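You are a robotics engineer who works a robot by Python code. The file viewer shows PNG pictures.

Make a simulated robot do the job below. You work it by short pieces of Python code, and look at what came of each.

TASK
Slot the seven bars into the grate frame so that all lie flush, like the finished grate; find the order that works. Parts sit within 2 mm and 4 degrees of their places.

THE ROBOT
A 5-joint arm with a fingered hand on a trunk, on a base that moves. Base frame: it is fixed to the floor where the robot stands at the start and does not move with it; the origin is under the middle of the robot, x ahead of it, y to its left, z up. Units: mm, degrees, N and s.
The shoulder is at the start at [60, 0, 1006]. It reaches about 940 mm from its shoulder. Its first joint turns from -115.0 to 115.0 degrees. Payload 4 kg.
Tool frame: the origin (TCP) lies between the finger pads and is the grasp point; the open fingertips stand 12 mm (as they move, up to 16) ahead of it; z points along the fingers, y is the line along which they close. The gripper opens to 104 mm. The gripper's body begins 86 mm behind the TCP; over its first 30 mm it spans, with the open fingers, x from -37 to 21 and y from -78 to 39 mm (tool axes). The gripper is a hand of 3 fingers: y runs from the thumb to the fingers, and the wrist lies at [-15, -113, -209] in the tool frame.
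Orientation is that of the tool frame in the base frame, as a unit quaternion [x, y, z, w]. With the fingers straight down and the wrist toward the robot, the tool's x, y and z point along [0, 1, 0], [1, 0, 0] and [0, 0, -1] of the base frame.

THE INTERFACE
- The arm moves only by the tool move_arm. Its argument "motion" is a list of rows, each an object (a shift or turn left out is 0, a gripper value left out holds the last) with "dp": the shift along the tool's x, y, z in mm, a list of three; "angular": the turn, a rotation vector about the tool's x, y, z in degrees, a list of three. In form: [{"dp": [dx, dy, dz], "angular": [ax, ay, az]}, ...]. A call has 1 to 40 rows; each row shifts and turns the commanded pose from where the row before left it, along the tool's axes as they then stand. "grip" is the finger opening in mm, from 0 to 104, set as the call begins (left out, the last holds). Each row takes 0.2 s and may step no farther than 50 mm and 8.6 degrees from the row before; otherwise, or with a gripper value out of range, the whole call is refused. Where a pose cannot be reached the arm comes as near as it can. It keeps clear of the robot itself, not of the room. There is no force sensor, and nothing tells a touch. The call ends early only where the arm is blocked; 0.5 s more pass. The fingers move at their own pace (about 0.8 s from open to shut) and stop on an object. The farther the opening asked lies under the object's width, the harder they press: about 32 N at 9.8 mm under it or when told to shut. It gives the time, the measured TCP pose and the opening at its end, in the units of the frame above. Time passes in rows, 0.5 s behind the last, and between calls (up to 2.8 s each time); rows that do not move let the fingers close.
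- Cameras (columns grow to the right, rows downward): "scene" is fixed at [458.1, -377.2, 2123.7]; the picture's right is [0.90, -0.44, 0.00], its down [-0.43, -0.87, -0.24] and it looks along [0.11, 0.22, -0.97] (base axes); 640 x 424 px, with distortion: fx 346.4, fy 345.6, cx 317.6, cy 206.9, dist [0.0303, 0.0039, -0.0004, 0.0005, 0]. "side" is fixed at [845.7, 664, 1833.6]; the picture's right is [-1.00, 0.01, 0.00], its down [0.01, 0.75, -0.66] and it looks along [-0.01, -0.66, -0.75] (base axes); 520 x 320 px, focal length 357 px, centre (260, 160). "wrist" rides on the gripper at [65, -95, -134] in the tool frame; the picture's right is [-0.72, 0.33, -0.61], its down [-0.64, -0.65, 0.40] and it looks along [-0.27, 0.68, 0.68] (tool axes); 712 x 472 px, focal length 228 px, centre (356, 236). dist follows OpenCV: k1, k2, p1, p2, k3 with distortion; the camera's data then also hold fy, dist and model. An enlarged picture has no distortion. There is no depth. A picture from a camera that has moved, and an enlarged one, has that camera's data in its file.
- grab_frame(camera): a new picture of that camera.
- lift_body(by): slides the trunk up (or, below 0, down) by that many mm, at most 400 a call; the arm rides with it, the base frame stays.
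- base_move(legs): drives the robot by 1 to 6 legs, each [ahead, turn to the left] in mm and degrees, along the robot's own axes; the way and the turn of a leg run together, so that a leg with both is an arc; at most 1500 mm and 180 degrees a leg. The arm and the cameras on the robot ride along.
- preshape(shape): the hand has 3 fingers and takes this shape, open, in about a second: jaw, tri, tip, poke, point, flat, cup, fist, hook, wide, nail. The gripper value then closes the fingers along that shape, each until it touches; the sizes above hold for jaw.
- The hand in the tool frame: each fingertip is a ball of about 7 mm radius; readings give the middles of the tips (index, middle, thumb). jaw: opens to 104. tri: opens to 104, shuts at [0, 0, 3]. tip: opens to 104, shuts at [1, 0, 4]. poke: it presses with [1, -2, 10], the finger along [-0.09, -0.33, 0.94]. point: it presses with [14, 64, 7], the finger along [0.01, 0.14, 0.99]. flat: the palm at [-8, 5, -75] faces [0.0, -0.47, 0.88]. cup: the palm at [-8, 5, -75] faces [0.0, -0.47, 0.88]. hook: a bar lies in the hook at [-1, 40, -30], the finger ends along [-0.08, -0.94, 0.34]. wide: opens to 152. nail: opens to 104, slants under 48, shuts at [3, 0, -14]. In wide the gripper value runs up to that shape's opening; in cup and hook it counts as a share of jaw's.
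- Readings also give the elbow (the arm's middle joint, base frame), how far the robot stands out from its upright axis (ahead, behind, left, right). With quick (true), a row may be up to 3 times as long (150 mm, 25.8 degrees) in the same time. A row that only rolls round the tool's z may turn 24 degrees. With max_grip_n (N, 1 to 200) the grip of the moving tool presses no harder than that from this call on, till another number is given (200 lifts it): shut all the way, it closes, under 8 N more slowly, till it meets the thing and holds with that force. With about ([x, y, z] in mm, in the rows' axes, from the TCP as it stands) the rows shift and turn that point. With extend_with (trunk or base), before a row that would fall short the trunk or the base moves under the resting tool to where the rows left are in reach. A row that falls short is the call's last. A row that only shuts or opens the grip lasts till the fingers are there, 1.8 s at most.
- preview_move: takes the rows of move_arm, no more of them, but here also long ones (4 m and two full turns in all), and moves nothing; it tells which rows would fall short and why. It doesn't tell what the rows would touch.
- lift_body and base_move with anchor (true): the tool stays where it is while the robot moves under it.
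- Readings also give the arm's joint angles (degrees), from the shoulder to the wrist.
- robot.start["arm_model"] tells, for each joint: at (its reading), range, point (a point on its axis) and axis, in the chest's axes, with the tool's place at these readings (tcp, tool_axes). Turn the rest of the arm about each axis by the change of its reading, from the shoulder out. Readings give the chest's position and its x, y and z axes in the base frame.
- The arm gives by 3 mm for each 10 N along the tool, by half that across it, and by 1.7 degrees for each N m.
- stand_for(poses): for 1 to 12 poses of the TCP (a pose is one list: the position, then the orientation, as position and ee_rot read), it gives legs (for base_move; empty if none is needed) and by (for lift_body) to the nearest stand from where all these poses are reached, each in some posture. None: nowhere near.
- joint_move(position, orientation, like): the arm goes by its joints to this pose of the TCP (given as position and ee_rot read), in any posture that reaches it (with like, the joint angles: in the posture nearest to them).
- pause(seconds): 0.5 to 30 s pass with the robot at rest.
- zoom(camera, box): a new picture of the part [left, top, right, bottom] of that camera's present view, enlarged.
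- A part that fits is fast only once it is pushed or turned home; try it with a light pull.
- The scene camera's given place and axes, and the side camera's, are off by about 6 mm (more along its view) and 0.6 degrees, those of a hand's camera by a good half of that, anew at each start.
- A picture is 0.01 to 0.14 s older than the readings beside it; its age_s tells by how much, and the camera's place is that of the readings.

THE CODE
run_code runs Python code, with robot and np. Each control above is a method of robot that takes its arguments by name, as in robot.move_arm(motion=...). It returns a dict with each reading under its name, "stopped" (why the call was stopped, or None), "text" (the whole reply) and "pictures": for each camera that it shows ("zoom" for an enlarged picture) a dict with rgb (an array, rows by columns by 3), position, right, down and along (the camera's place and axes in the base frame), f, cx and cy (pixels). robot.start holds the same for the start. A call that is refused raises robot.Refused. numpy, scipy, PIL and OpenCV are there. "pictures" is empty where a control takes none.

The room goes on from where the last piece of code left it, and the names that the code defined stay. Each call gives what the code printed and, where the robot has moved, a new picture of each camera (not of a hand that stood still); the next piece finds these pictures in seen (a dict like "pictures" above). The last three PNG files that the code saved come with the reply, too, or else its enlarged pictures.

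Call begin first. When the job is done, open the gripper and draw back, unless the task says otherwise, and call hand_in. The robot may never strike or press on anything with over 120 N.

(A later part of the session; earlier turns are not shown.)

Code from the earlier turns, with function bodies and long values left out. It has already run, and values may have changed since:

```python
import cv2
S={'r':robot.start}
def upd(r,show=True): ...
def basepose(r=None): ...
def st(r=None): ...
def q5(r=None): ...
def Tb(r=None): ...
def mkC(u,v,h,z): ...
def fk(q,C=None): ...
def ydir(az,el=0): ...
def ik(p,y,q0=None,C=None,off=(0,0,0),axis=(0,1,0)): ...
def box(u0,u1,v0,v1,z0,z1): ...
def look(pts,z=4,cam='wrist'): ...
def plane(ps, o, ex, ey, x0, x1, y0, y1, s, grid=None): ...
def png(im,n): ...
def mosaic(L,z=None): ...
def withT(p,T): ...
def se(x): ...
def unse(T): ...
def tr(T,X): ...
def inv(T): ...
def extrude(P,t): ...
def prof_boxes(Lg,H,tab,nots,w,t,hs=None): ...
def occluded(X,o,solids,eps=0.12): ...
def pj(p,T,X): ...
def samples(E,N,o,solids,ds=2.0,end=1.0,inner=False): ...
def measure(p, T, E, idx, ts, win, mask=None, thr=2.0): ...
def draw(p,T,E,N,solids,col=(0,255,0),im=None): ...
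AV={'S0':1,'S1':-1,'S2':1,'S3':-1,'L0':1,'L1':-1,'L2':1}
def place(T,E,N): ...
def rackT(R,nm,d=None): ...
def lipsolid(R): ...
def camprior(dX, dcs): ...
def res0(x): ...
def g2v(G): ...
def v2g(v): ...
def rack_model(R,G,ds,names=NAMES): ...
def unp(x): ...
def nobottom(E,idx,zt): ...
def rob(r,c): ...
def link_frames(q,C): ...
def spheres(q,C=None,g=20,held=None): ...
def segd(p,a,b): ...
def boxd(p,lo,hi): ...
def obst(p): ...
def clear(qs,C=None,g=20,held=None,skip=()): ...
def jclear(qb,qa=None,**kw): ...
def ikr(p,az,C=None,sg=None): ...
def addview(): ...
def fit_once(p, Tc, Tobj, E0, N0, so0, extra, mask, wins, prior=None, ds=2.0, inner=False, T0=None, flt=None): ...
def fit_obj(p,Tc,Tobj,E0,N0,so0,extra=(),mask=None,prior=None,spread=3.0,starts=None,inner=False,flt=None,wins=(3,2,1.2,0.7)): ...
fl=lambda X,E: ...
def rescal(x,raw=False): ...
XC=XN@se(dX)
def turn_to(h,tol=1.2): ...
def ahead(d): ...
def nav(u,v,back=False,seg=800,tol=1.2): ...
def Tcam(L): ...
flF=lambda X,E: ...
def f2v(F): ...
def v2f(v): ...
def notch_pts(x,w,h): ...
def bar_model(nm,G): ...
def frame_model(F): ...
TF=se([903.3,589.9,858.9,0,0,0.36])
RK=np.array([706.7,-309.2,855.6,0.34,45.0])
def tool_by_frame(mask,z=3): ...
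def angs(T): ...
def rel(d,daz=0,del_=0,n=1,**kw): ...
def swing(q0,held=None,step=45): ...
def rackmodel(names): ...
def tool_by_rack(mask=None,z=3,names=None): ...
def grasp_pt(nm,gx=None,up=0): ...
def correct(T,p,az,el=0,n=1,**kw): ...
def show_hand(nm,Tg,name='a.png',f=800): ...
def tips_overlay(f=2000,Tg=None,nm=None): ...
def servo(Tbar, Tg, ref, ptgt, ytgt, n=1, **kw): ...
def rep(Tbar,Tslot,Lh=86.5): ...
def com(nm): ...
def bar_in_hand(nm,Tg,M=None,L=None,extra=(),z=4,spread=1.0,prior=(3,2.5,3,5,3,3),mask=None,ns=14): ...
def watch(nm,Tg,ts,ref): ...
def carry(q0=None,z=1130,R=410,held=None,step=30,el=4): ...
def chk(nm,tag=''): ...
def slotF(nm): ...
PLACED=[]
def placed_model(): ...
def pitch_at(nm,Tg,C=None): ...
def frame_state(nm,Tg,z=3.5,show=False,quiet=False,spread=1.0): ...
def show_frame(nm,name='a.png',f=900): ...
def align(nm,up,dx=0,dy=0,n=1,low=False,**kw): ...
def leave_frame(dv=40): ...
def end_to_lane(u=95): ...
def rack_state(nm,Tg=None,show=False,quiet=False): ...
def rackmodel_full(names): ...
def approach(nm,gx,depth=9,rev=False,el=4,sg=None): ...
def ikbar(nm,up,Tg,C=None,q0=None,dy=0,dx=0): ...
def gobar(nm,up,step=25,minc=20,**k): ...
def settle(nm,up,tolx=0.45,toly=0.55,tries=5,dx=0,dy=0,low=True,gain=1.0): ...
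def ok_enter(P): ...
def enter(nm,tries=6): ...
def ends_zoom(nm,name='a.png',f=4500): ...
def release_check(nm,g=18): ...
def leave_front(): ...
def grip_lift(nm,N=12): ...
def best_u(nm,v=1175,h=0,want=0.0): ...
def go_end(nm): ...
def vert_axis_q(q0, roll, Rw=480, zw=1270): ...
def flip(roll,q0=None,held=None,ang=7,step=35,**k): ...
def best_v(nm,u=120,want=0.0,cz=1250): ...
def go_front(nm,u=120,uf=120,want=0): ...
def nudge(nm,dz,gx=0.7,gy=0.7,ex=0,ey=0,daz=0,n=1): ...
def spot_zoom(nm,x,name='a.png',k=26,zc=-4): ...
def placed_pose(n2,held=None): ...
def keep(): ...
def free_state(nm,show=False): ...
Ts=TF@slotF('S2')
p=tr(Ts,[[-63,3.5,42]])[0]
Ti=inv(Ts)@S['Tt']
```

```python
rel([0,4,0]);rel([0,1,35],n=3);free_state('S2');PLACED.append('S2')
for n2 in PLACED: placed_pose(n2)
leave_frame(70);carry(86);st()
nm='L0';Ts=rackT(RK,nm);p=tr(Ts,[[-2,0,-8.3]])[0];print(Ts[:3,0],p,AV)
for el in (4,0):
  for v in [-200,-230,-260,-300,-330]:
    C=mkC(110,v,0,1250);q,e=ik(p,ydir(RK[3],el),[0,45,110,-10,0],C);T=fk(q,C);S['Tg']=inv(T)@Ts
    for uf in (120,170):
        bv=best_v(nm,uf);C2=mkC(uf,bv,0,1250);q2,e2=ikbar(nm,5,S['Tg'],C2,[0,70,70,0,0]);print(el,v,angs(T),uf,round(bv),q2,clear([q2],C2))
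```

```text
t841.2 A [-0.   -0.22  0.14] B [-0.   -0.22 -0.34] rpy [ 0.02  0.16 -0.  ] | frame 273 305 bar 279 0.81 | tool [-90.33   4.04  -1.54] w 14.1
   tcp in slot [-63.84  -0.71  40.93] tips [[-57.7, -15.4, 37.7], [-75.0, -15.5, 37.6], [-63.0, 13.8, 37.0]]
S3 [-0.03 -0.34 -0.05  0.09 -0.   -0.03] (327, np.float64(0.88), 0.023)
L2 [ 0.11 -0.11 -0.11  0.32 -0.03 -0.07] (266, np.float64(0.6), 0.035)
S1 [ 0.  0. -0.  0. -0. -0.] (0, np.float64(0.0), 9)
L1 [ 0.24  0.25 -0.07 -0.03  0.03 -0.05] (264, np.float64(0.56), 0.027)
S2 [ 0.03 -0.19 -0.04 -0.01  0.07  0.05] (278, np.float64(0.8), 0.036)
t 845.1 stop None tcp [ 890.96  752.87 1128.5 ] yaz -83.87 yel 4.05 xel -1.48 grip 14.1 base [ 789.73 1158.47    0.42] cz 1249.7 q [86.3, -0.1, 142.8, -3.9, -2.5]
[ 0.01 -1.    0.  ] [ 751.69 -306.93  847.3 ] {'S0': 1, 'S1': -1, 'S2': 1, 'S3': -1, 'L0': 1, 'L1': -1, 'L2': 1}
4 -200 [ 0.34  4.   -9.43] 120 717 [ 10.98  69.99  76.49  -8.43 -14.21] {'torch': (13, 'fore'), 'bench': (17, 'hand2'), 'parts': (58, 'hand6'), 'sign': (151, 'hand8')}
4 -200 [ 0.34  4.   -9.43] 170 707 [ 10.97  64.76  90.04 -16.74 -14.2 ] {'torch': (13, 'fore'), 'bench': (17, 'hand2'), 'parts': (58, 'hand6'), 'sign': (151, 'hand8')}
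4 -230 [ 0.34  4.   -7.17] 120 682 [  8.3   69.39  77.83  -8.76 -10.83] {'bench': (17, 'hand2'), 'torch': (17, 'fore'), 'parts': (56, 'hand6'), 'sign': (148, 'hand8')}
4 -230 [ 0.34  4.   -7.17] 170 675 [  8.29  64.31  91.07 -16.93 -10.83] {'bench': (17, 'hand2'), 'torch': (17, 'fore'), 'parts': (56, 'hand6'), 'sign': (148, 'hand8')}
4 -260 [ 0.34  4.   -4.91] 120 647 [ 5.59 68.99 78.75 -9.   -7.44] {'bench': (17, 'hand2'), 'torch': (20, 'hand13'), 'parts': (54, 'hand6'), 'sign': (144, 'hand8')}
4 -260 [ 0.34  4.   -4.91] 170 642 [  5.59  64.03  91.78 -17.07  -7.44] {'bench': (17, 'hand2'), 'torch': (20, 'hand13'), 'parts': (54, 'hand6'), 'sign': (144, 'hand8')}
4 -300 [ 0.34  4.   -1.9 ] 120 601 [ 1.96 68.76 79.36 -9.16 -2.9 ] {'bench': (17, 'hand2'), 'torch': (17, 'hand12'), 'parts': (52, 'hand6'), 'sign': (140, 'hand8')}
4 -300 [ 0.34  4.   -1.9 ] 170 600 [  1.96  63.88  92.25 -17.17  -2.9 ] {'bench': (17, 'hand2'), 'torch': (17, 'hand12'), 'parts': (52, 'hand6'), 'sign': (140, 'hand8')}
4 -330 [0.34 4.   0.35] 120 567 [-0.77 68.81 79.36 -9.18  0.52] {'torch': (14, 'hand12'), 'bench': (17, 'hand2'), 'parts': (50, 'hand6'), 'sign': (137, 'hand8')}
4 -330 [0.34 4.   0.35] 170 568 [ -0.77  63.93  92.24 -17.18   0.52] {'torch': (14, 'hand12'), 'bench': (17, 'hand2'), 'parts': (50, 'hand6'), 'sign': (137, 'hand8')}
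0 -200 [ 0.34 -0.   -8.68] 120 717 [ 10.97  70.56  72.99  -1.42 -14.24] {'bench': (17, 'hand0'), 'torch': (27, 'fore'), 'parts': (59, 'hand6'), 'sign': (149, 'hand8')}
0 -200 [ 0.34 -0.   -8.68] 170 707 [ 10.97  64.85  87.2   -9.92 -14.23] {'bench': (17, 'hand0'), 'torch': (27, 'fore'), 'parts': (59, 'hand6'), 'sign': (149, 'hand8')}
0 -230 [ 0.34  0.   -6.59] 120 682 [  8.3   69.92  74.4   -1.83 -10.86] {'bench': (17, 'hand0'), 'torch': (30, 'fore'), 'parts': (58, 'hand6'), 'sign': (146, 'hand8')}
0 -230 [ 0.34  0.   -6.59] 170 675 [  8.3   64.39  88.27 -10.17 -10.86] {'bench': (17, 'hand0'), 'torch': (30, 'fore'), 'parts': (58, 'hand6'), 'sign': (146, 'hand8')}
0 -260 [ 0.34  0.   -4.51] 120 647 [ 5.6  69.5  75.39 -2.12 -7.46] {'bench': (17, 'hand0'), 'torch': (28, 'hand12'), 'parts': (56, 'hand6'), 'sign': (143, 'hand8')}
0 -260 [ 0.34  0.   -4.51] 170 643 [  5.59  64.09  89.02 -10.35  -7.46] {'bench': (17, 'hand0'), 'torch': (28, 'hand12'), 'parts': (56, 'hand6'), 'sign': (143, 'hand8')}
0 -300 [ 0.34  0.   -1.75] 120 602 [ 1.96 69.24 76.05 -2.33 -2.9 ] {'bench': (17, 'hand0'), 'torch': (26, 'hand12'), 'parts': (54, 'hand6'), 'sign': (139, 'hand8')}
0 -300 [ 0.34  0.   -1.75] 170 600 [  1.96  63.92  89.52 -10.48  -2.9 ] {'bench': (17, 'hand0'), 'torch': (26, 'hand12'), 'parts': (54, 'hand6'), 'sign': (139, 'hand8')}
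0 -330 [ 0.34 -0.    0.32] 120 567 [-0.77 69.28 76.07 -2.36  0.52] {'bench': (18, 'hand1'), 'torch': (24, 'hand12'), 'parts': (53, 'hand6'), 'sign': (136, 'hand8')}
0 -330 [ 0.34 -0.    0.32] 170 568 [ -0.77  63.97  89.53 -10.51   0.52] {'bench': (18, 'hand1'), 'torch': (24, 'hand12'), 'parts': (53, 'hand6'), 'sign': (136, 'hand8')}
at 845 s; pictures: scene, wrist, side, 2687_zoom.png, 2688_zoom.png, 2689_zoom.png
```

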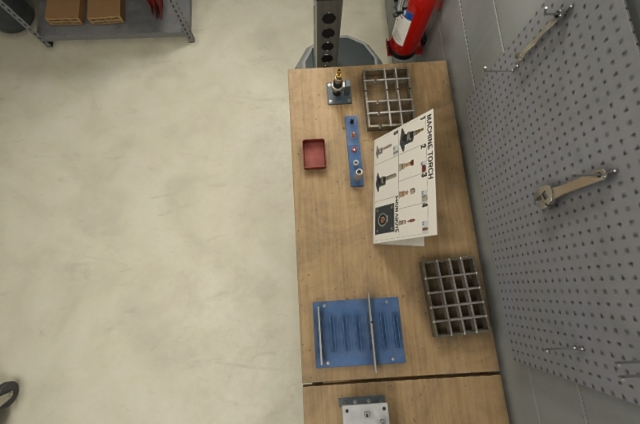

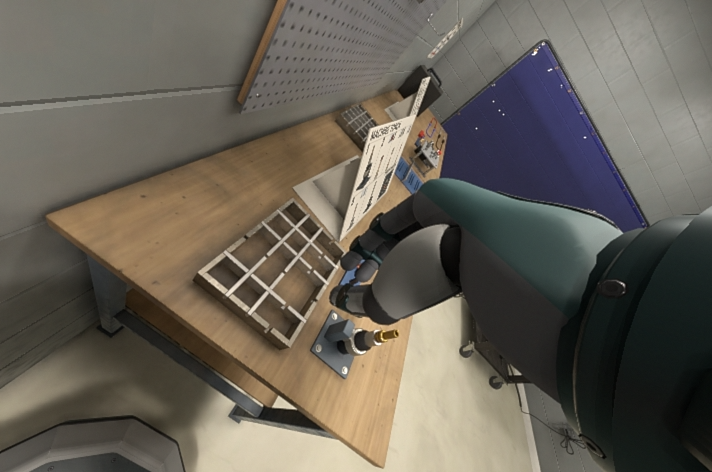

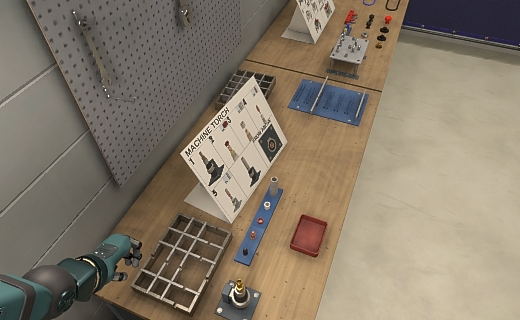

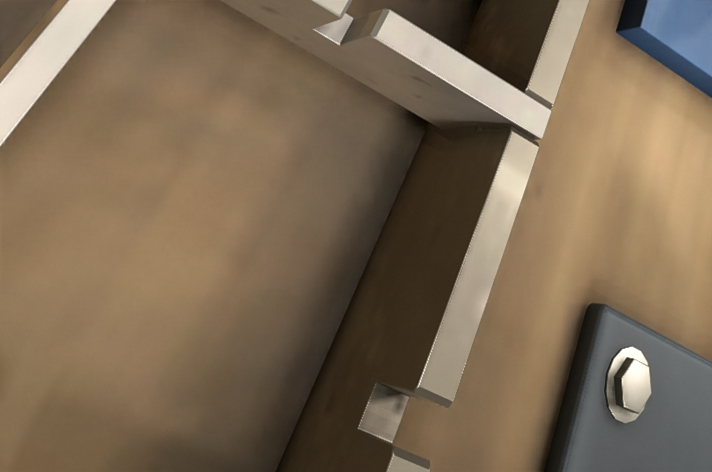

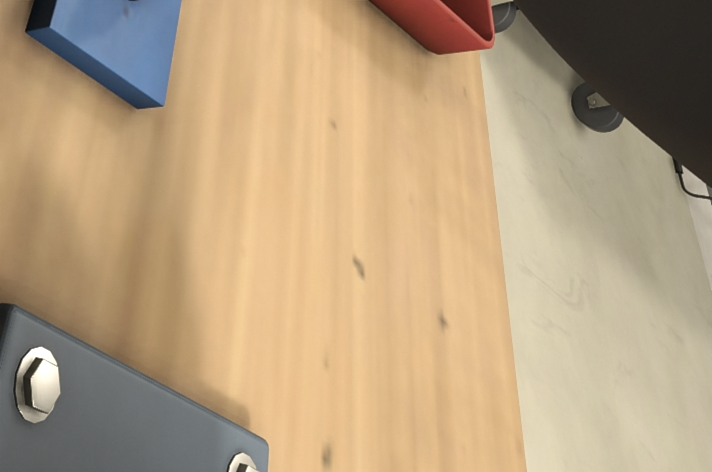

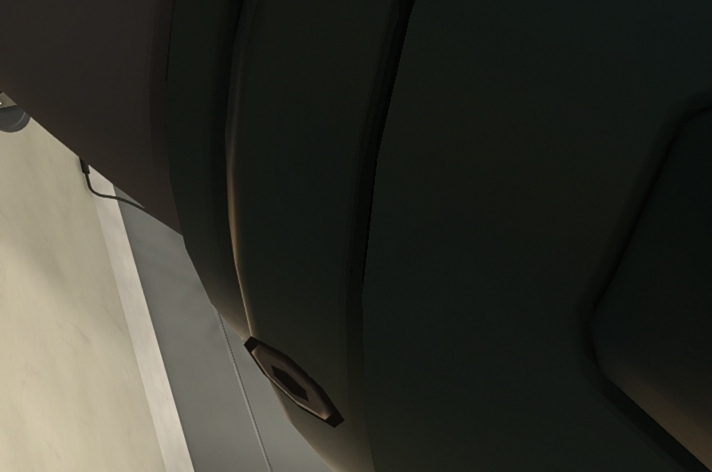

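```python
end_to_lane();nav(110,-190,seg=800,tol=1.5);ahead(248+basepose()[1]);turn_to(0,2.5);st()
approach('L0',-2,8.3,el=3.5);st()
```

```text
at [102.38 488.21 -87.88]
  at [ 129.88 -185.17  -87.52]
t 871.4 stop None tcp [ 601.8  -231.78 1129.5 ] yaz 1.34 yel 3.93 xel -1.14 grip 14.1 base [ 131.57 -244.96    0.15] cz 1250.6 q [0.3, 0.0, 142.5, -3.4, -1.8]
[  7.38  46.78 111.74 -19.43  -9.48] 3.007686540393011e-13 [ 0.34  3.5  -6.21] {'bench': (99, 'hand2'), 'grate': (161, 'hand3'), 'next': (173, 'hand3'), 'sign': (280, 'hand4')}
t875.4 tcp in bar [-2.68  0.33 27.12] [ 0.53  3.66 -6.29] | A [ 0.46  0.29 -0.82] B [ 0.46  0.49 -0.92] rpy [0.35 0.02 0.05] | rack 0 0 bar 319 0.88 w 19.8
t876.5 tcp in bar [-1.74 -1.76 -2.22] [ 0.18  3.2  -6.11] | A [-0.57 -0.86 -2.11] B [-0.57 -0.7  -2.07] rpy [ 0.12 -0.01  0.04] | rack 0 0 bar 286 0.89 w 19.8
t877.1 tcp in bar [-1.79  1.27 -6.79] [ 0.19  3.18 -6.12] | A [ 1.19  0.36 -0.94] B [ 1.19  0.5  -0.75] rpy [ 0.12 -0.04  0.03] | rack 0 0 bar 292 0.89 w 19.8
err [ 1.66 -1.36  0.67]
t 877.1 stop None tcp [ 753.15 -308.33  848.9 ] yaz 0.20 yel 3.29 xel -6.03 grip 19.8 base [ 132.08 -245.4     0.15] cz 1250.6 q [7.4, 60.2, 105.2, -26.1, -9.3]
at 877 s; pictures: scene, wrist, side, a.png
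```

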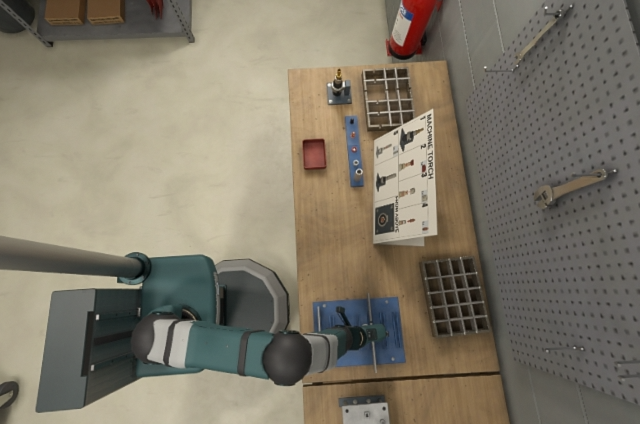

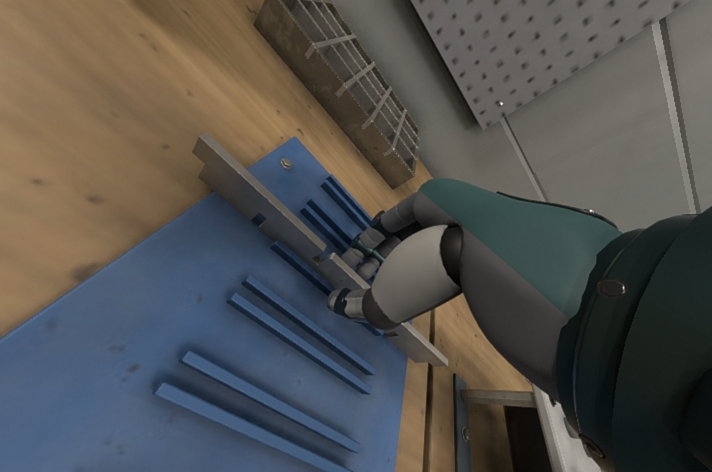

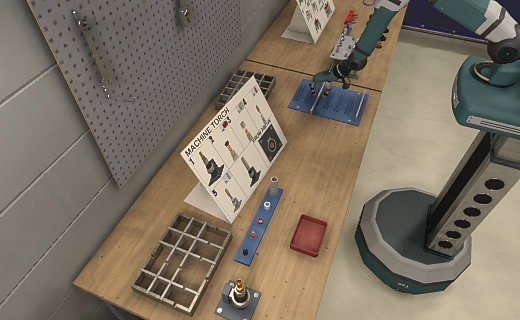

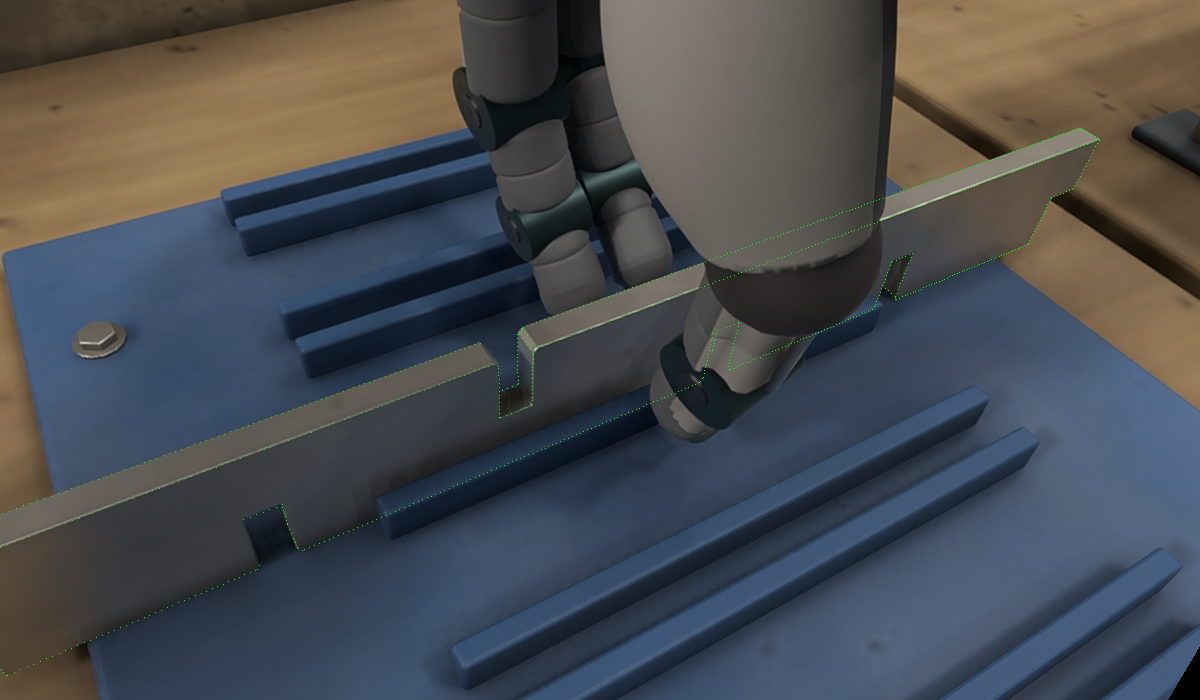

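```python
def trim(nm,want,tol=(0.7,0.7,0.5),n=3):
    for i in range(n):
        e=np.array(want)-inv(S['Tg'])[:3,3]
        if (np.abs(e)<tol).all(): break
        rel((S['Tt']@S['Tg'])[:3,:3]@e*0.9);rack_state(nm,S['Tg'])
trim('L0',[-2,0,-8.3]);print(grip_lift('L0'));show_hand('L0',S['Tg'],f=800)
```

```text
t877.6 tcp in bar [-2.05  0.58 -2.83] [ 0.18  3.2  -6.1 ] | A [ 0.58  3.22 -5.23] B [ 0.58  3.81 -5.74] rpy [10.12  0.13  0.13] | rack 0 0 bar 208 0.64 w 19.8
t878.2 tcp in bar [-2.06 -0.07 -7.19] [ 0.12  3.21 -6.13] | A [-0.9   3.76 -6.48] B [-0.9   4.21 -6.95] rpy [10.01  0.12  0.1 ] | rack 0 0 bar 212 0.65 w 19.8
t878.6 tcp in bar [-2.17 -0.27 -8.07] [ 0.19  3.2  -6.06] | A [-0.41  4.09 -6.02] B [-0.41  4.89 -6.86] rpy [9.96 0.21 0.17] | rack 0 0 bar 212 0.65 w 19.8
t880.2 tcp in bar [-2.01 -0.19 -7.04] [ 0.04  3.28 -6.07] | A [-0.2   4.05 -5.42] B [-0.2   4.27 -6.19] rpy [10.03  0.19  0.04] | rack 0 0 bar 211 0.65 w 11.0
[[7.0, 12.0, 3.8], [-10.2, 11.4, 2.8], [0.1, -13.9, 1.9]]
t881.1 tcp in bar [-1.95  2.01 -6.47] [ 0.14  3.28 -6.08] | A [-0.12  1.36 -1.5 ] B [-0.12  1.44 -1.68] rpy [7.5  0.04 0.02] | rack 0 0 bar 216 0.66 w 8.0
t882.0 tcp in bar [-2.16  2.27 -6.49] [ 0.14  3.32 -6.01] | A [ 0.54  3.14 10.99] B [0.49 1.08 6.28] rpy [ 8.1   1.08 -0.56] | rack 0 0 bar 265 0.68 w 6.6
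True
at 882 s; pictures: scene, wrist, side, a.png
```

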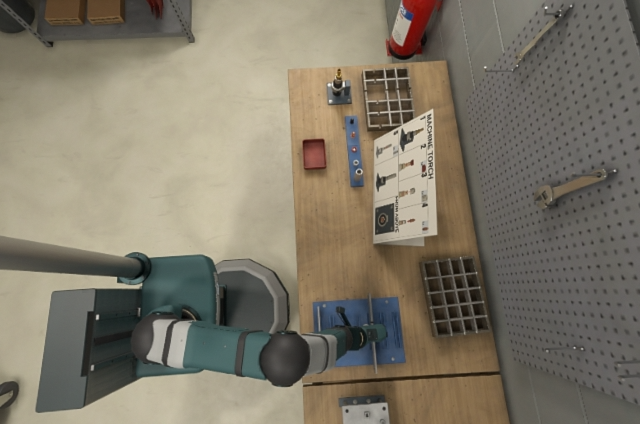

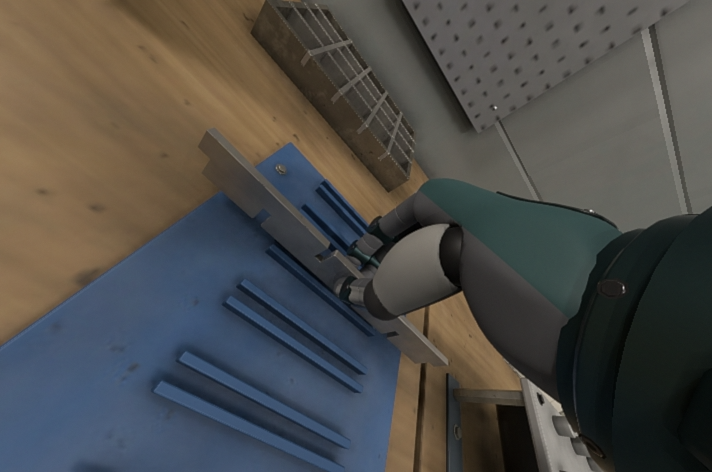

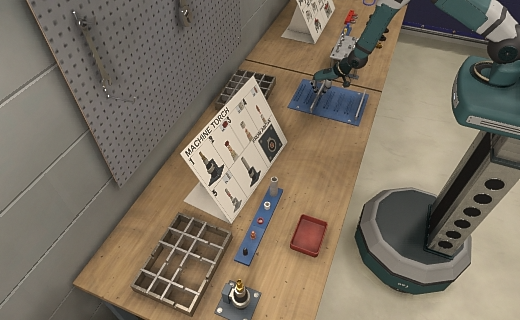

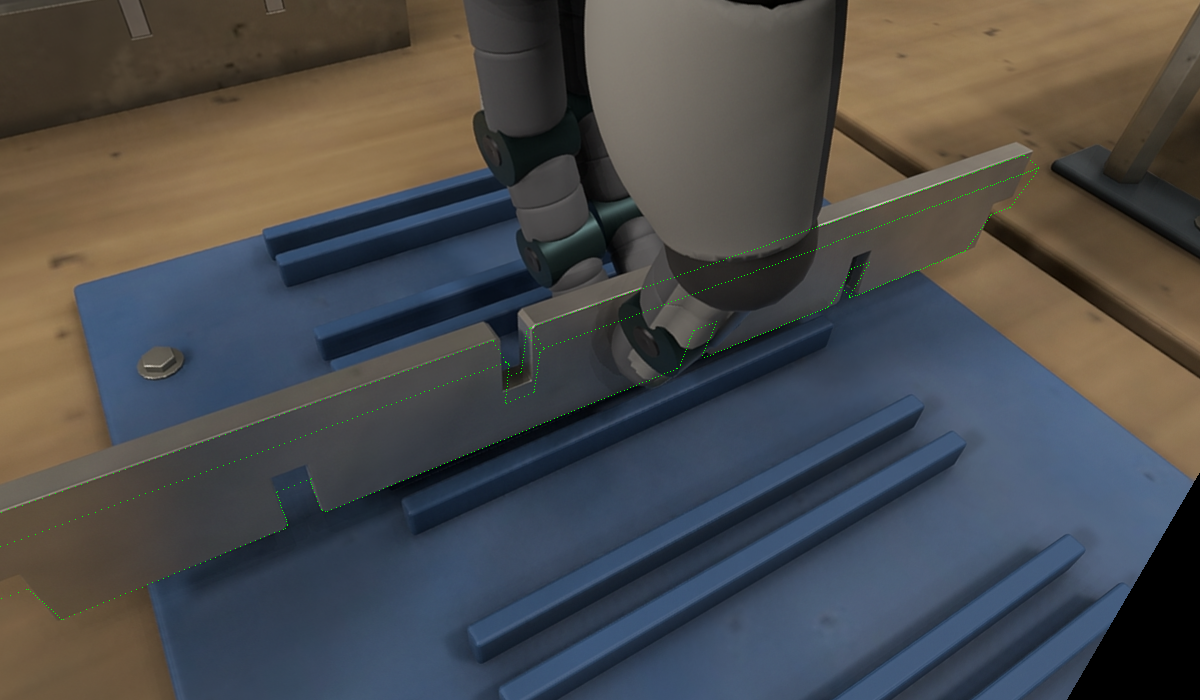

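```python
best=None
for d in (8,10,12,14):
    g=inv(S['Tt'])@se([0,0,0,0,0,0])@rackT(RK,'L0');g[:3,3]=-g[:3,:3]@np.array([-2,0,-d])
    T,inf=bar_in_hand('L0',g,S['M'],S['L'],ns=10);print(d,inv(T)[:3,3],unse(inv(rackT(RK,'L0'))@S['Tt']@T),inf[:2])
    if best is None or inf[1]>best[0]: best=(inf[1],T)
S['Tg']=best[1];print(tr(inv(S['Tg']),S['r']['fingertips']));show_hand('L0',S['Tg'],f=800)
```

```text
8 [-2.15 -0.32 -8.55] [ 1.12  1.85 10.74 -3.24  1.03 -0.54] (348, np.float64(0.9))
10 [-2.15 -0.32 -8.55] [ 1.11  1.84 10.75 -3.24  1.03 -0.54] (348, np.float64(0.9))
12 [-2.15 -0.31 -8.56] [ 1.12  1.84 10.76 -3.23  1.04 -0.54] (348, np.float64(0.9))
14 [ -1.85   0.96 -10.14] [ 0.63  0.64 12.45 -3.26 -0.08 -1.38] (256, np.float64(0.69))
[[ -7.7    7.71 -11.35]
 [  9.67   9.49  -9.09]
 [ -2.28  -8.17 -11.2 ]]
at 882 s; pictures: a.png
```

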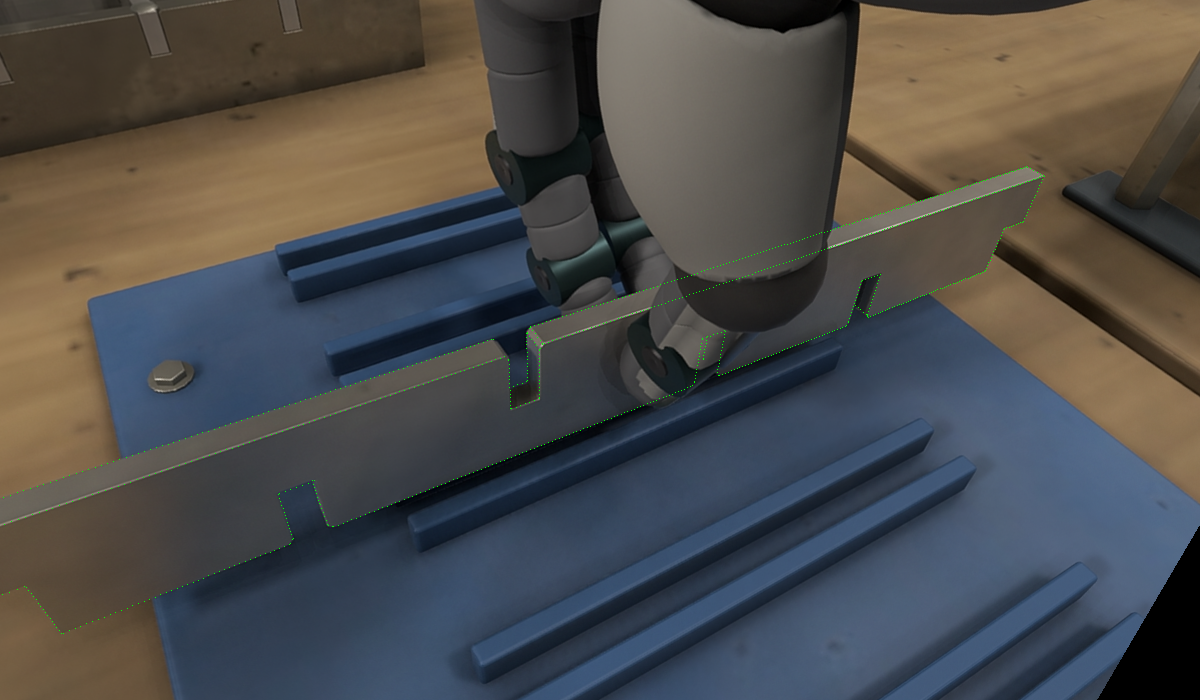

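```python
S['Tg0']=S['Tg'].copy()
def bar_now(nm):
    chk(nm);Tt=Tb();D=unse(inv(rackT(RK,nm))@Tt@S['Tg']);print('  D',D,'tcp in bar',inv(S['Tg'])[:3,3],np.round(tr(inv(S['Tg']),S['r']['fingertips']),1).tolist());S['Tt']=Tt
for i in range(2):
    upd(robot.pause(seconds=1.5),False);bar_now('L0')
bv=best_v('L0',150);C2=mkC(150,bv,0,1250);q2,e2=ikbar('L0',10,S['Tg'],C2,[0,70,70,0,0]);print(bv,q2,angs(fk(q2,C2)),clear([q2],C2))
```

```text
883.5 hold [ 0.09 -0.2  -0.18 -0.13 -0.72  0.11] 0.9 6.2
  D [ 0.46  0.82 11.31 -3.4   0.3  -0.35] tcp in bar [-2.34 -0.1  -8.34] [[-7.6, 7.9, -12.2], [9.5, 9.7, -9.0], [-1.9, -8.0, -11.1]]
 885.0 hold [ 0.19 -0.22 -0.21 -0.11 -0.31  0.17] 0.9 6.2
  D [ 0.56  0.8  11.28 -3.38  0.71 -0.3 ] tcp in bar [-2.39 -0.08 -8.33] [[-7.6, 7.9, -12.3], [9.5, 9.7, -8.9], [-1.9, -8.0, -11.0]]
664.0409837999504 [  7.15  65.32  88.67 -18.12  -9.63] [ 0.59  6.67 -6.69] {'torch': (14, 'fore'), 'bench': (22, 'hand2'), 'parts': (55, 'hand6'), 'sign': (148, 'hand8')}
at 885 s; pictures: scene, wrist, side, 2874_zoom.png, 2875_zoom.png, 2876_zoom.png
```

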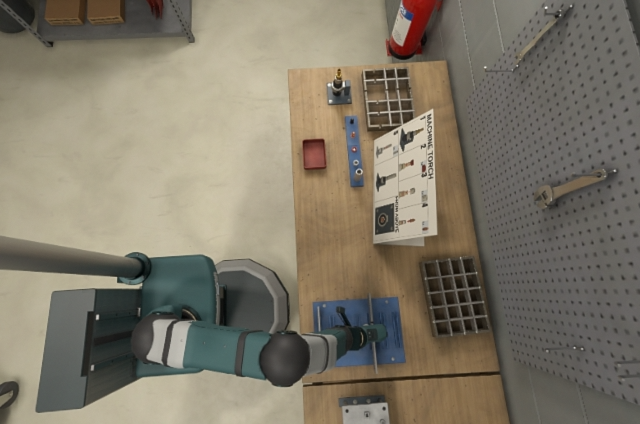

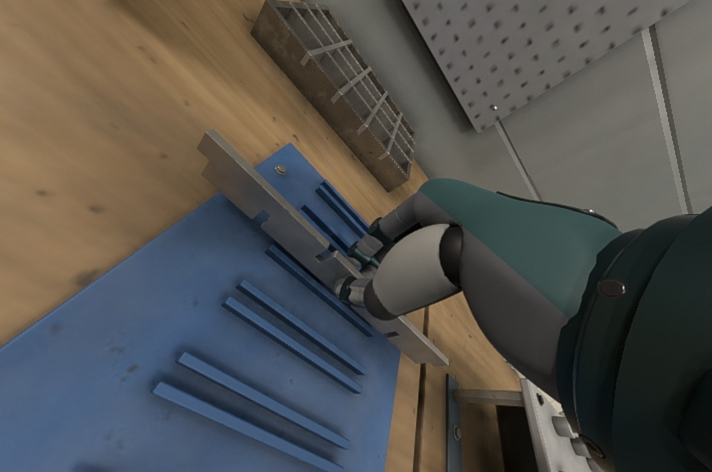

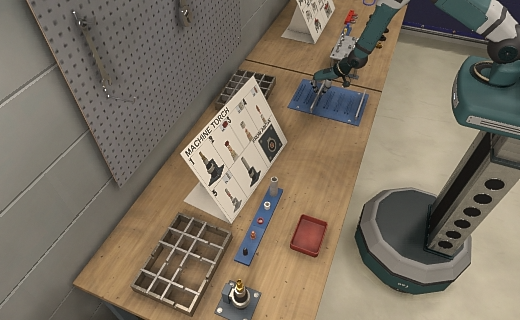

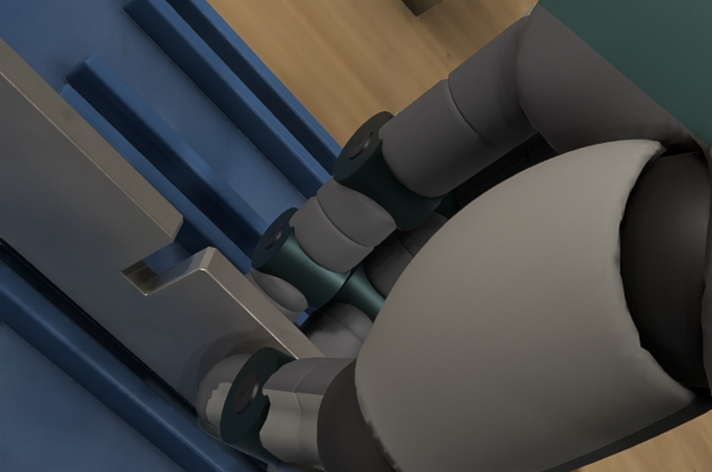

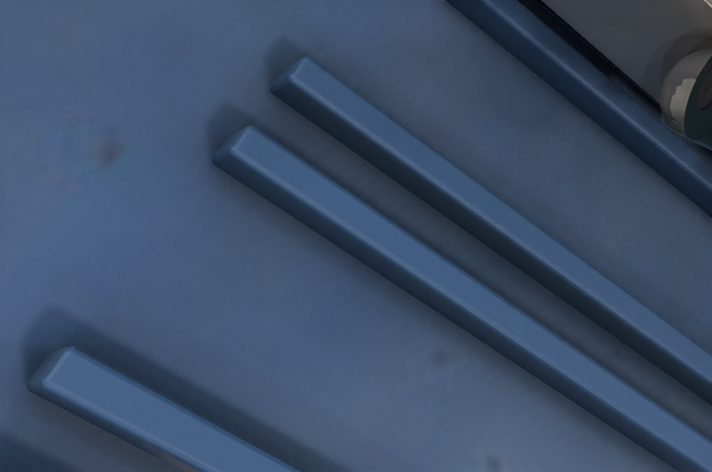

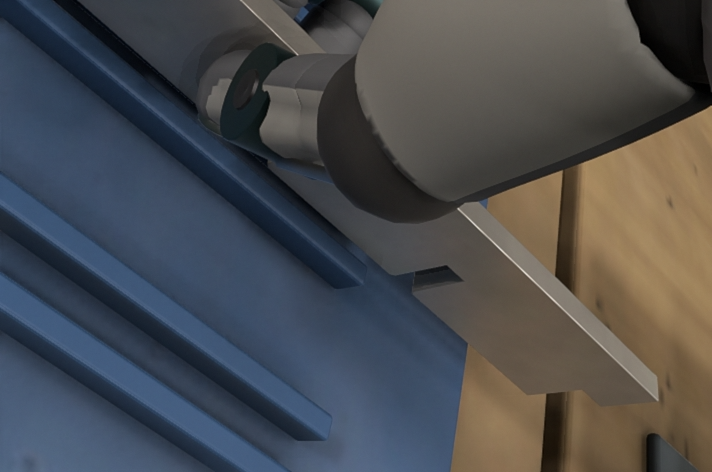

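```python
upd(robot.move_arm(motion=[{},{},{}],grip=0,max_grip_n=13),False);bar_now('L0')
for i in range(2):
    rel([0,0,25],n=1);rel([0,0,-22],n=1);bar_now('L0')
print(S['r']['fingertips'])
```

```text
885.6 hold [ 0.11 -0.6  -0.72  1.59 -0.21  1.9 ] 0.91 4.1
  D [ 0.43  0.48 10.79 -1.67  0.85  1.41] tcp in bar [-2.29  0.14 -7.82] [[-7.3, 7.6, -11.6], [9.8, 9.5, -8.7], [-2.1, -7.9, -10.3]]
 887.0 hold [ 0.16 -0.72 -0.86  1.7  -0.08  1.9 ] 0.91 3.9
  D [ 2.85 -0.16 12.86 -1.62  0.89  1.23] tcp in bar [-2.31  0.24 -7.69] [[-7.3, 7.7, -11.4], [8.2, 8.6, -8.5], [-2.1, -7.8, -10.1]]
 888.2 hold [ 0.18 -0.74 -0.94  1.83 -0.02  1.88] 0.9 3.9
  D [ 1.81  1.85 16.48 -1.42  1.04  1.23] tcp in bar [-2.32  0.25 -7.62] [[-7.3, 7.7, -11.4], [8.2, 8.6, -8.5], [-2.1, -7.8, -10.1]]
[[5.7, 7.0, 3.7], [-10.0, 8.5, 2.8], [-0.2, -8.2, 1.8]]
at 888 s; pictures: scene, wrist, side, 2901_zoom.png, 2902_zoom.png, 2903_zoom.png
```

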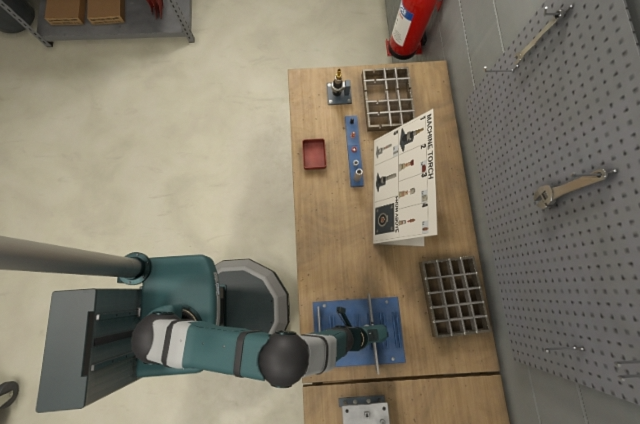

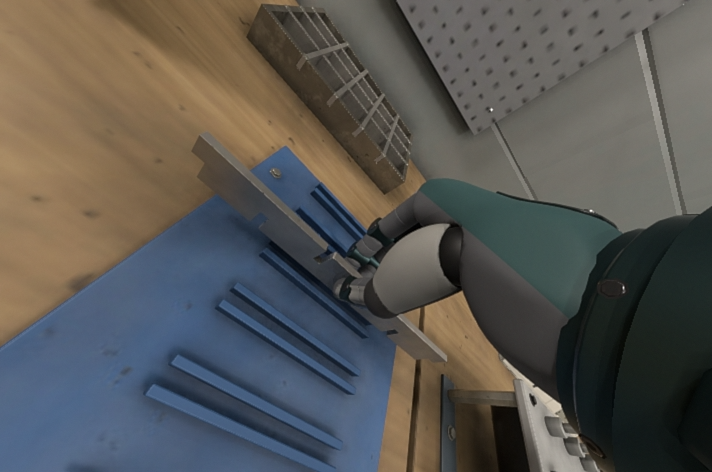

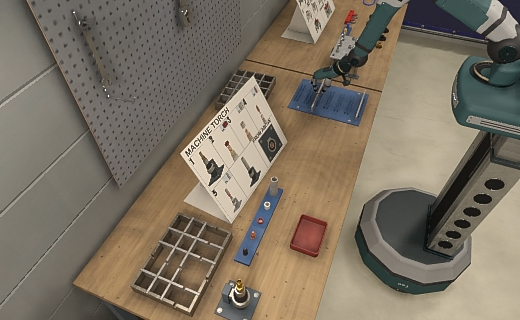

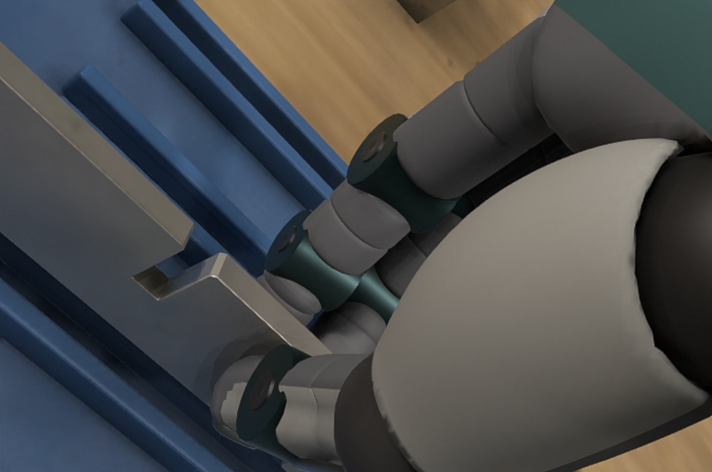

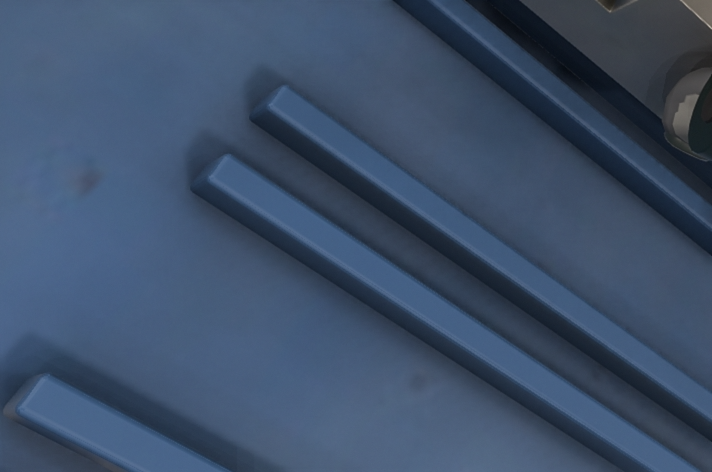

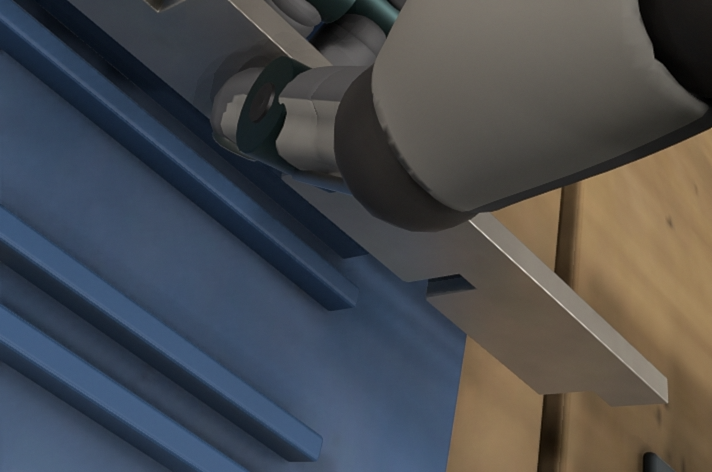

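```python
for i in range(3):
    upd(robot.pause(seconds=4),False);bar_now('L0')
```

```text
892.2 hold [ 0.11 -0.59 -0.9   1.56  0.16  1.45] 0.9 4.0
  D [ 2.69  1.5  16.21 -1.43  1.18  0.81] tcp in bar [-2.23  0.11 -7.66] [[-7.3, 7.6, -11.4], [8.2, 8.5, -8.4], [-2.4, -7.5, -10.1]]
 896.2 hold [-0.43 -1.09 -1.05  2.56  1.68  2.34] 0.91 4.0
  D [ 2.18  0.9  16.1  -0.42  2.72  1.65] tcp in bar [-1.47  0.5  -7.58] [[-8.2, 7.7, -11.1], [9.1, 8.7, -8.2], [-1.9, -8.5, -11.1]]
 900.2 hold [-0.03 -0.93 -1.29  2.03  3.72  2.68] 0.92 3.5
  D [ 2.58  1.05 15.84 -0.95  4.76  2.1 ] tcp in bar [-1.61  0.44 -7.4 ] [[-8.2, 7.7, -11.1], [8.8, 7.7, -9.0], [-2.0, -8.5, -11.0]]
at 900 s; pictures: scene, wrist, side, 2926_zoom.png, 2927_zoom.png, 2928_zoom.png
```

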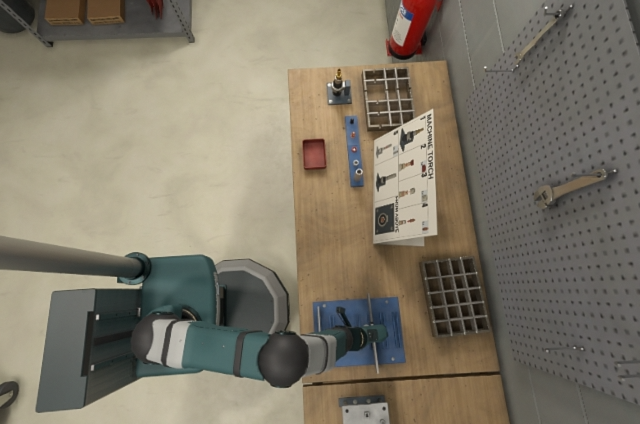

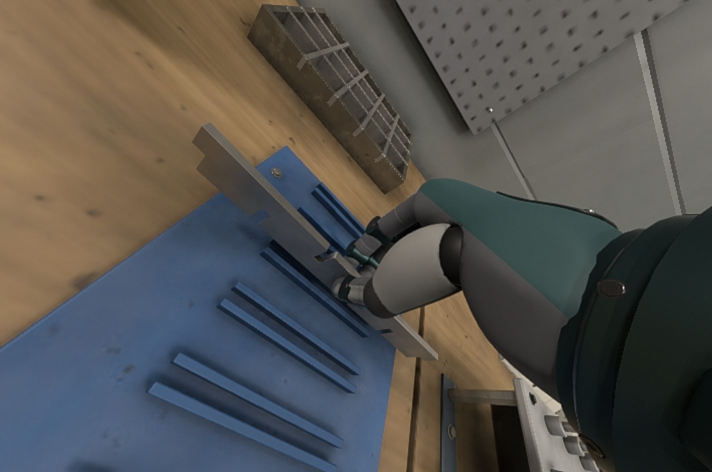

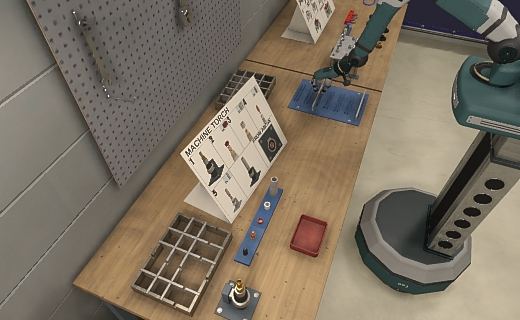

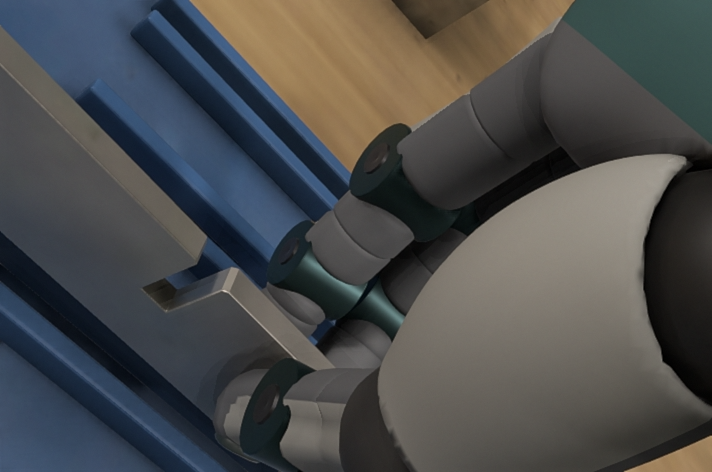

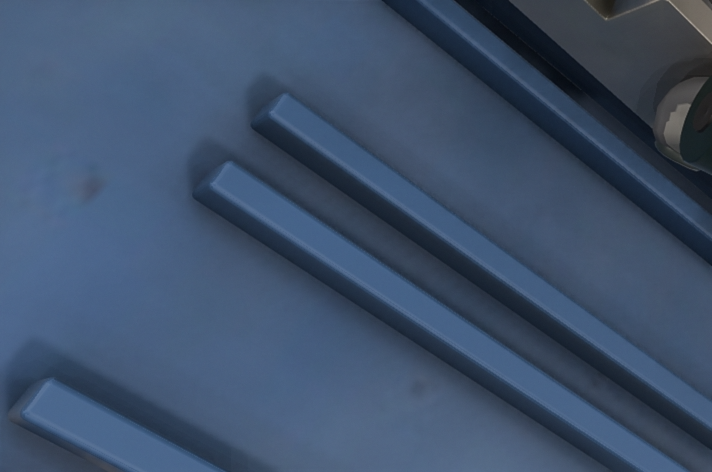

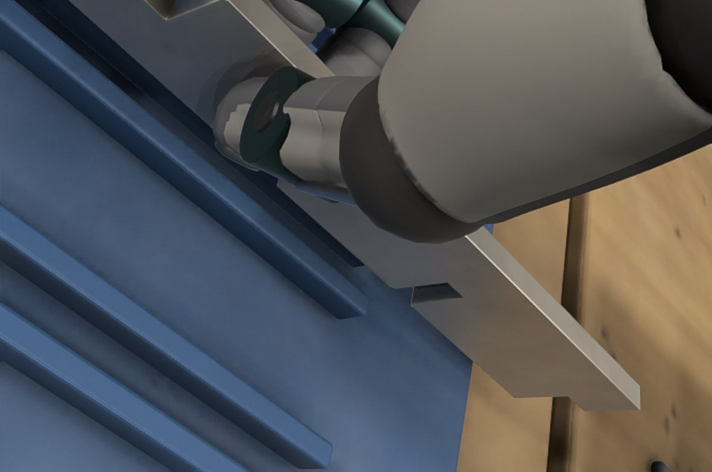

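```python
Tr=rackT(RK,'L0')
servo(S['Tt']@S['Tg'],S['Tg'],[0,0,-30],tr(Tr,[[0.4,0,-30+15]])[0],Tr[:3,1]);bar_now('L0')
def groove_view(zl=-21.5):
    L=look(tr(Tr,box(-70,70,-55,55,-24,-20)),5);M=mosaic(L);Tt=Tb()
    s=9;im=plane([withT(M,Tt@XC)],tr(Tr,[[0,0,zl]])[0],Tr[:3,0],Tr[:3,1],-75,75,-58,58,s,10);im=np.clip(255*(im/255.)**0.55,0,255).astype(np.uint8)
    for c in(-45,0,45):
        for y in(-3.5,3.5):
            for x in range(-75,75,3): cv2.circle(im,(int((x+75)*s),int((58-c-y)*s)),1,(255,255,0),-1)
    Q=tr(inv(Tr)@Tt@S['Tg'],[[x,y,-30] for x in range(-75,75,2) for y in(-2.92,2.92)])
    for x,y,z in Q: cv2.circle(im,(int((x+75)*s),int((58-y)*s)),1,(255,0,0),-1)
    png(im,'a.png')
groove_view()
```

```text
900.7 hold [-0.08 -0.97 -1.34  2.04  3.68  2.49] 0.92 3.5
  D [ 1.69  0.18 14.93 -0.09  6.32 -0.34] tcp in bar [-1.58  0.47 -7.34] [[-8.2, 7.7, -11.1], [8.8, 7.8, -9.0], [-1.9, -8.5, -10.9]]
at 901 s; pictures: scene, wrist, side, a.png
```

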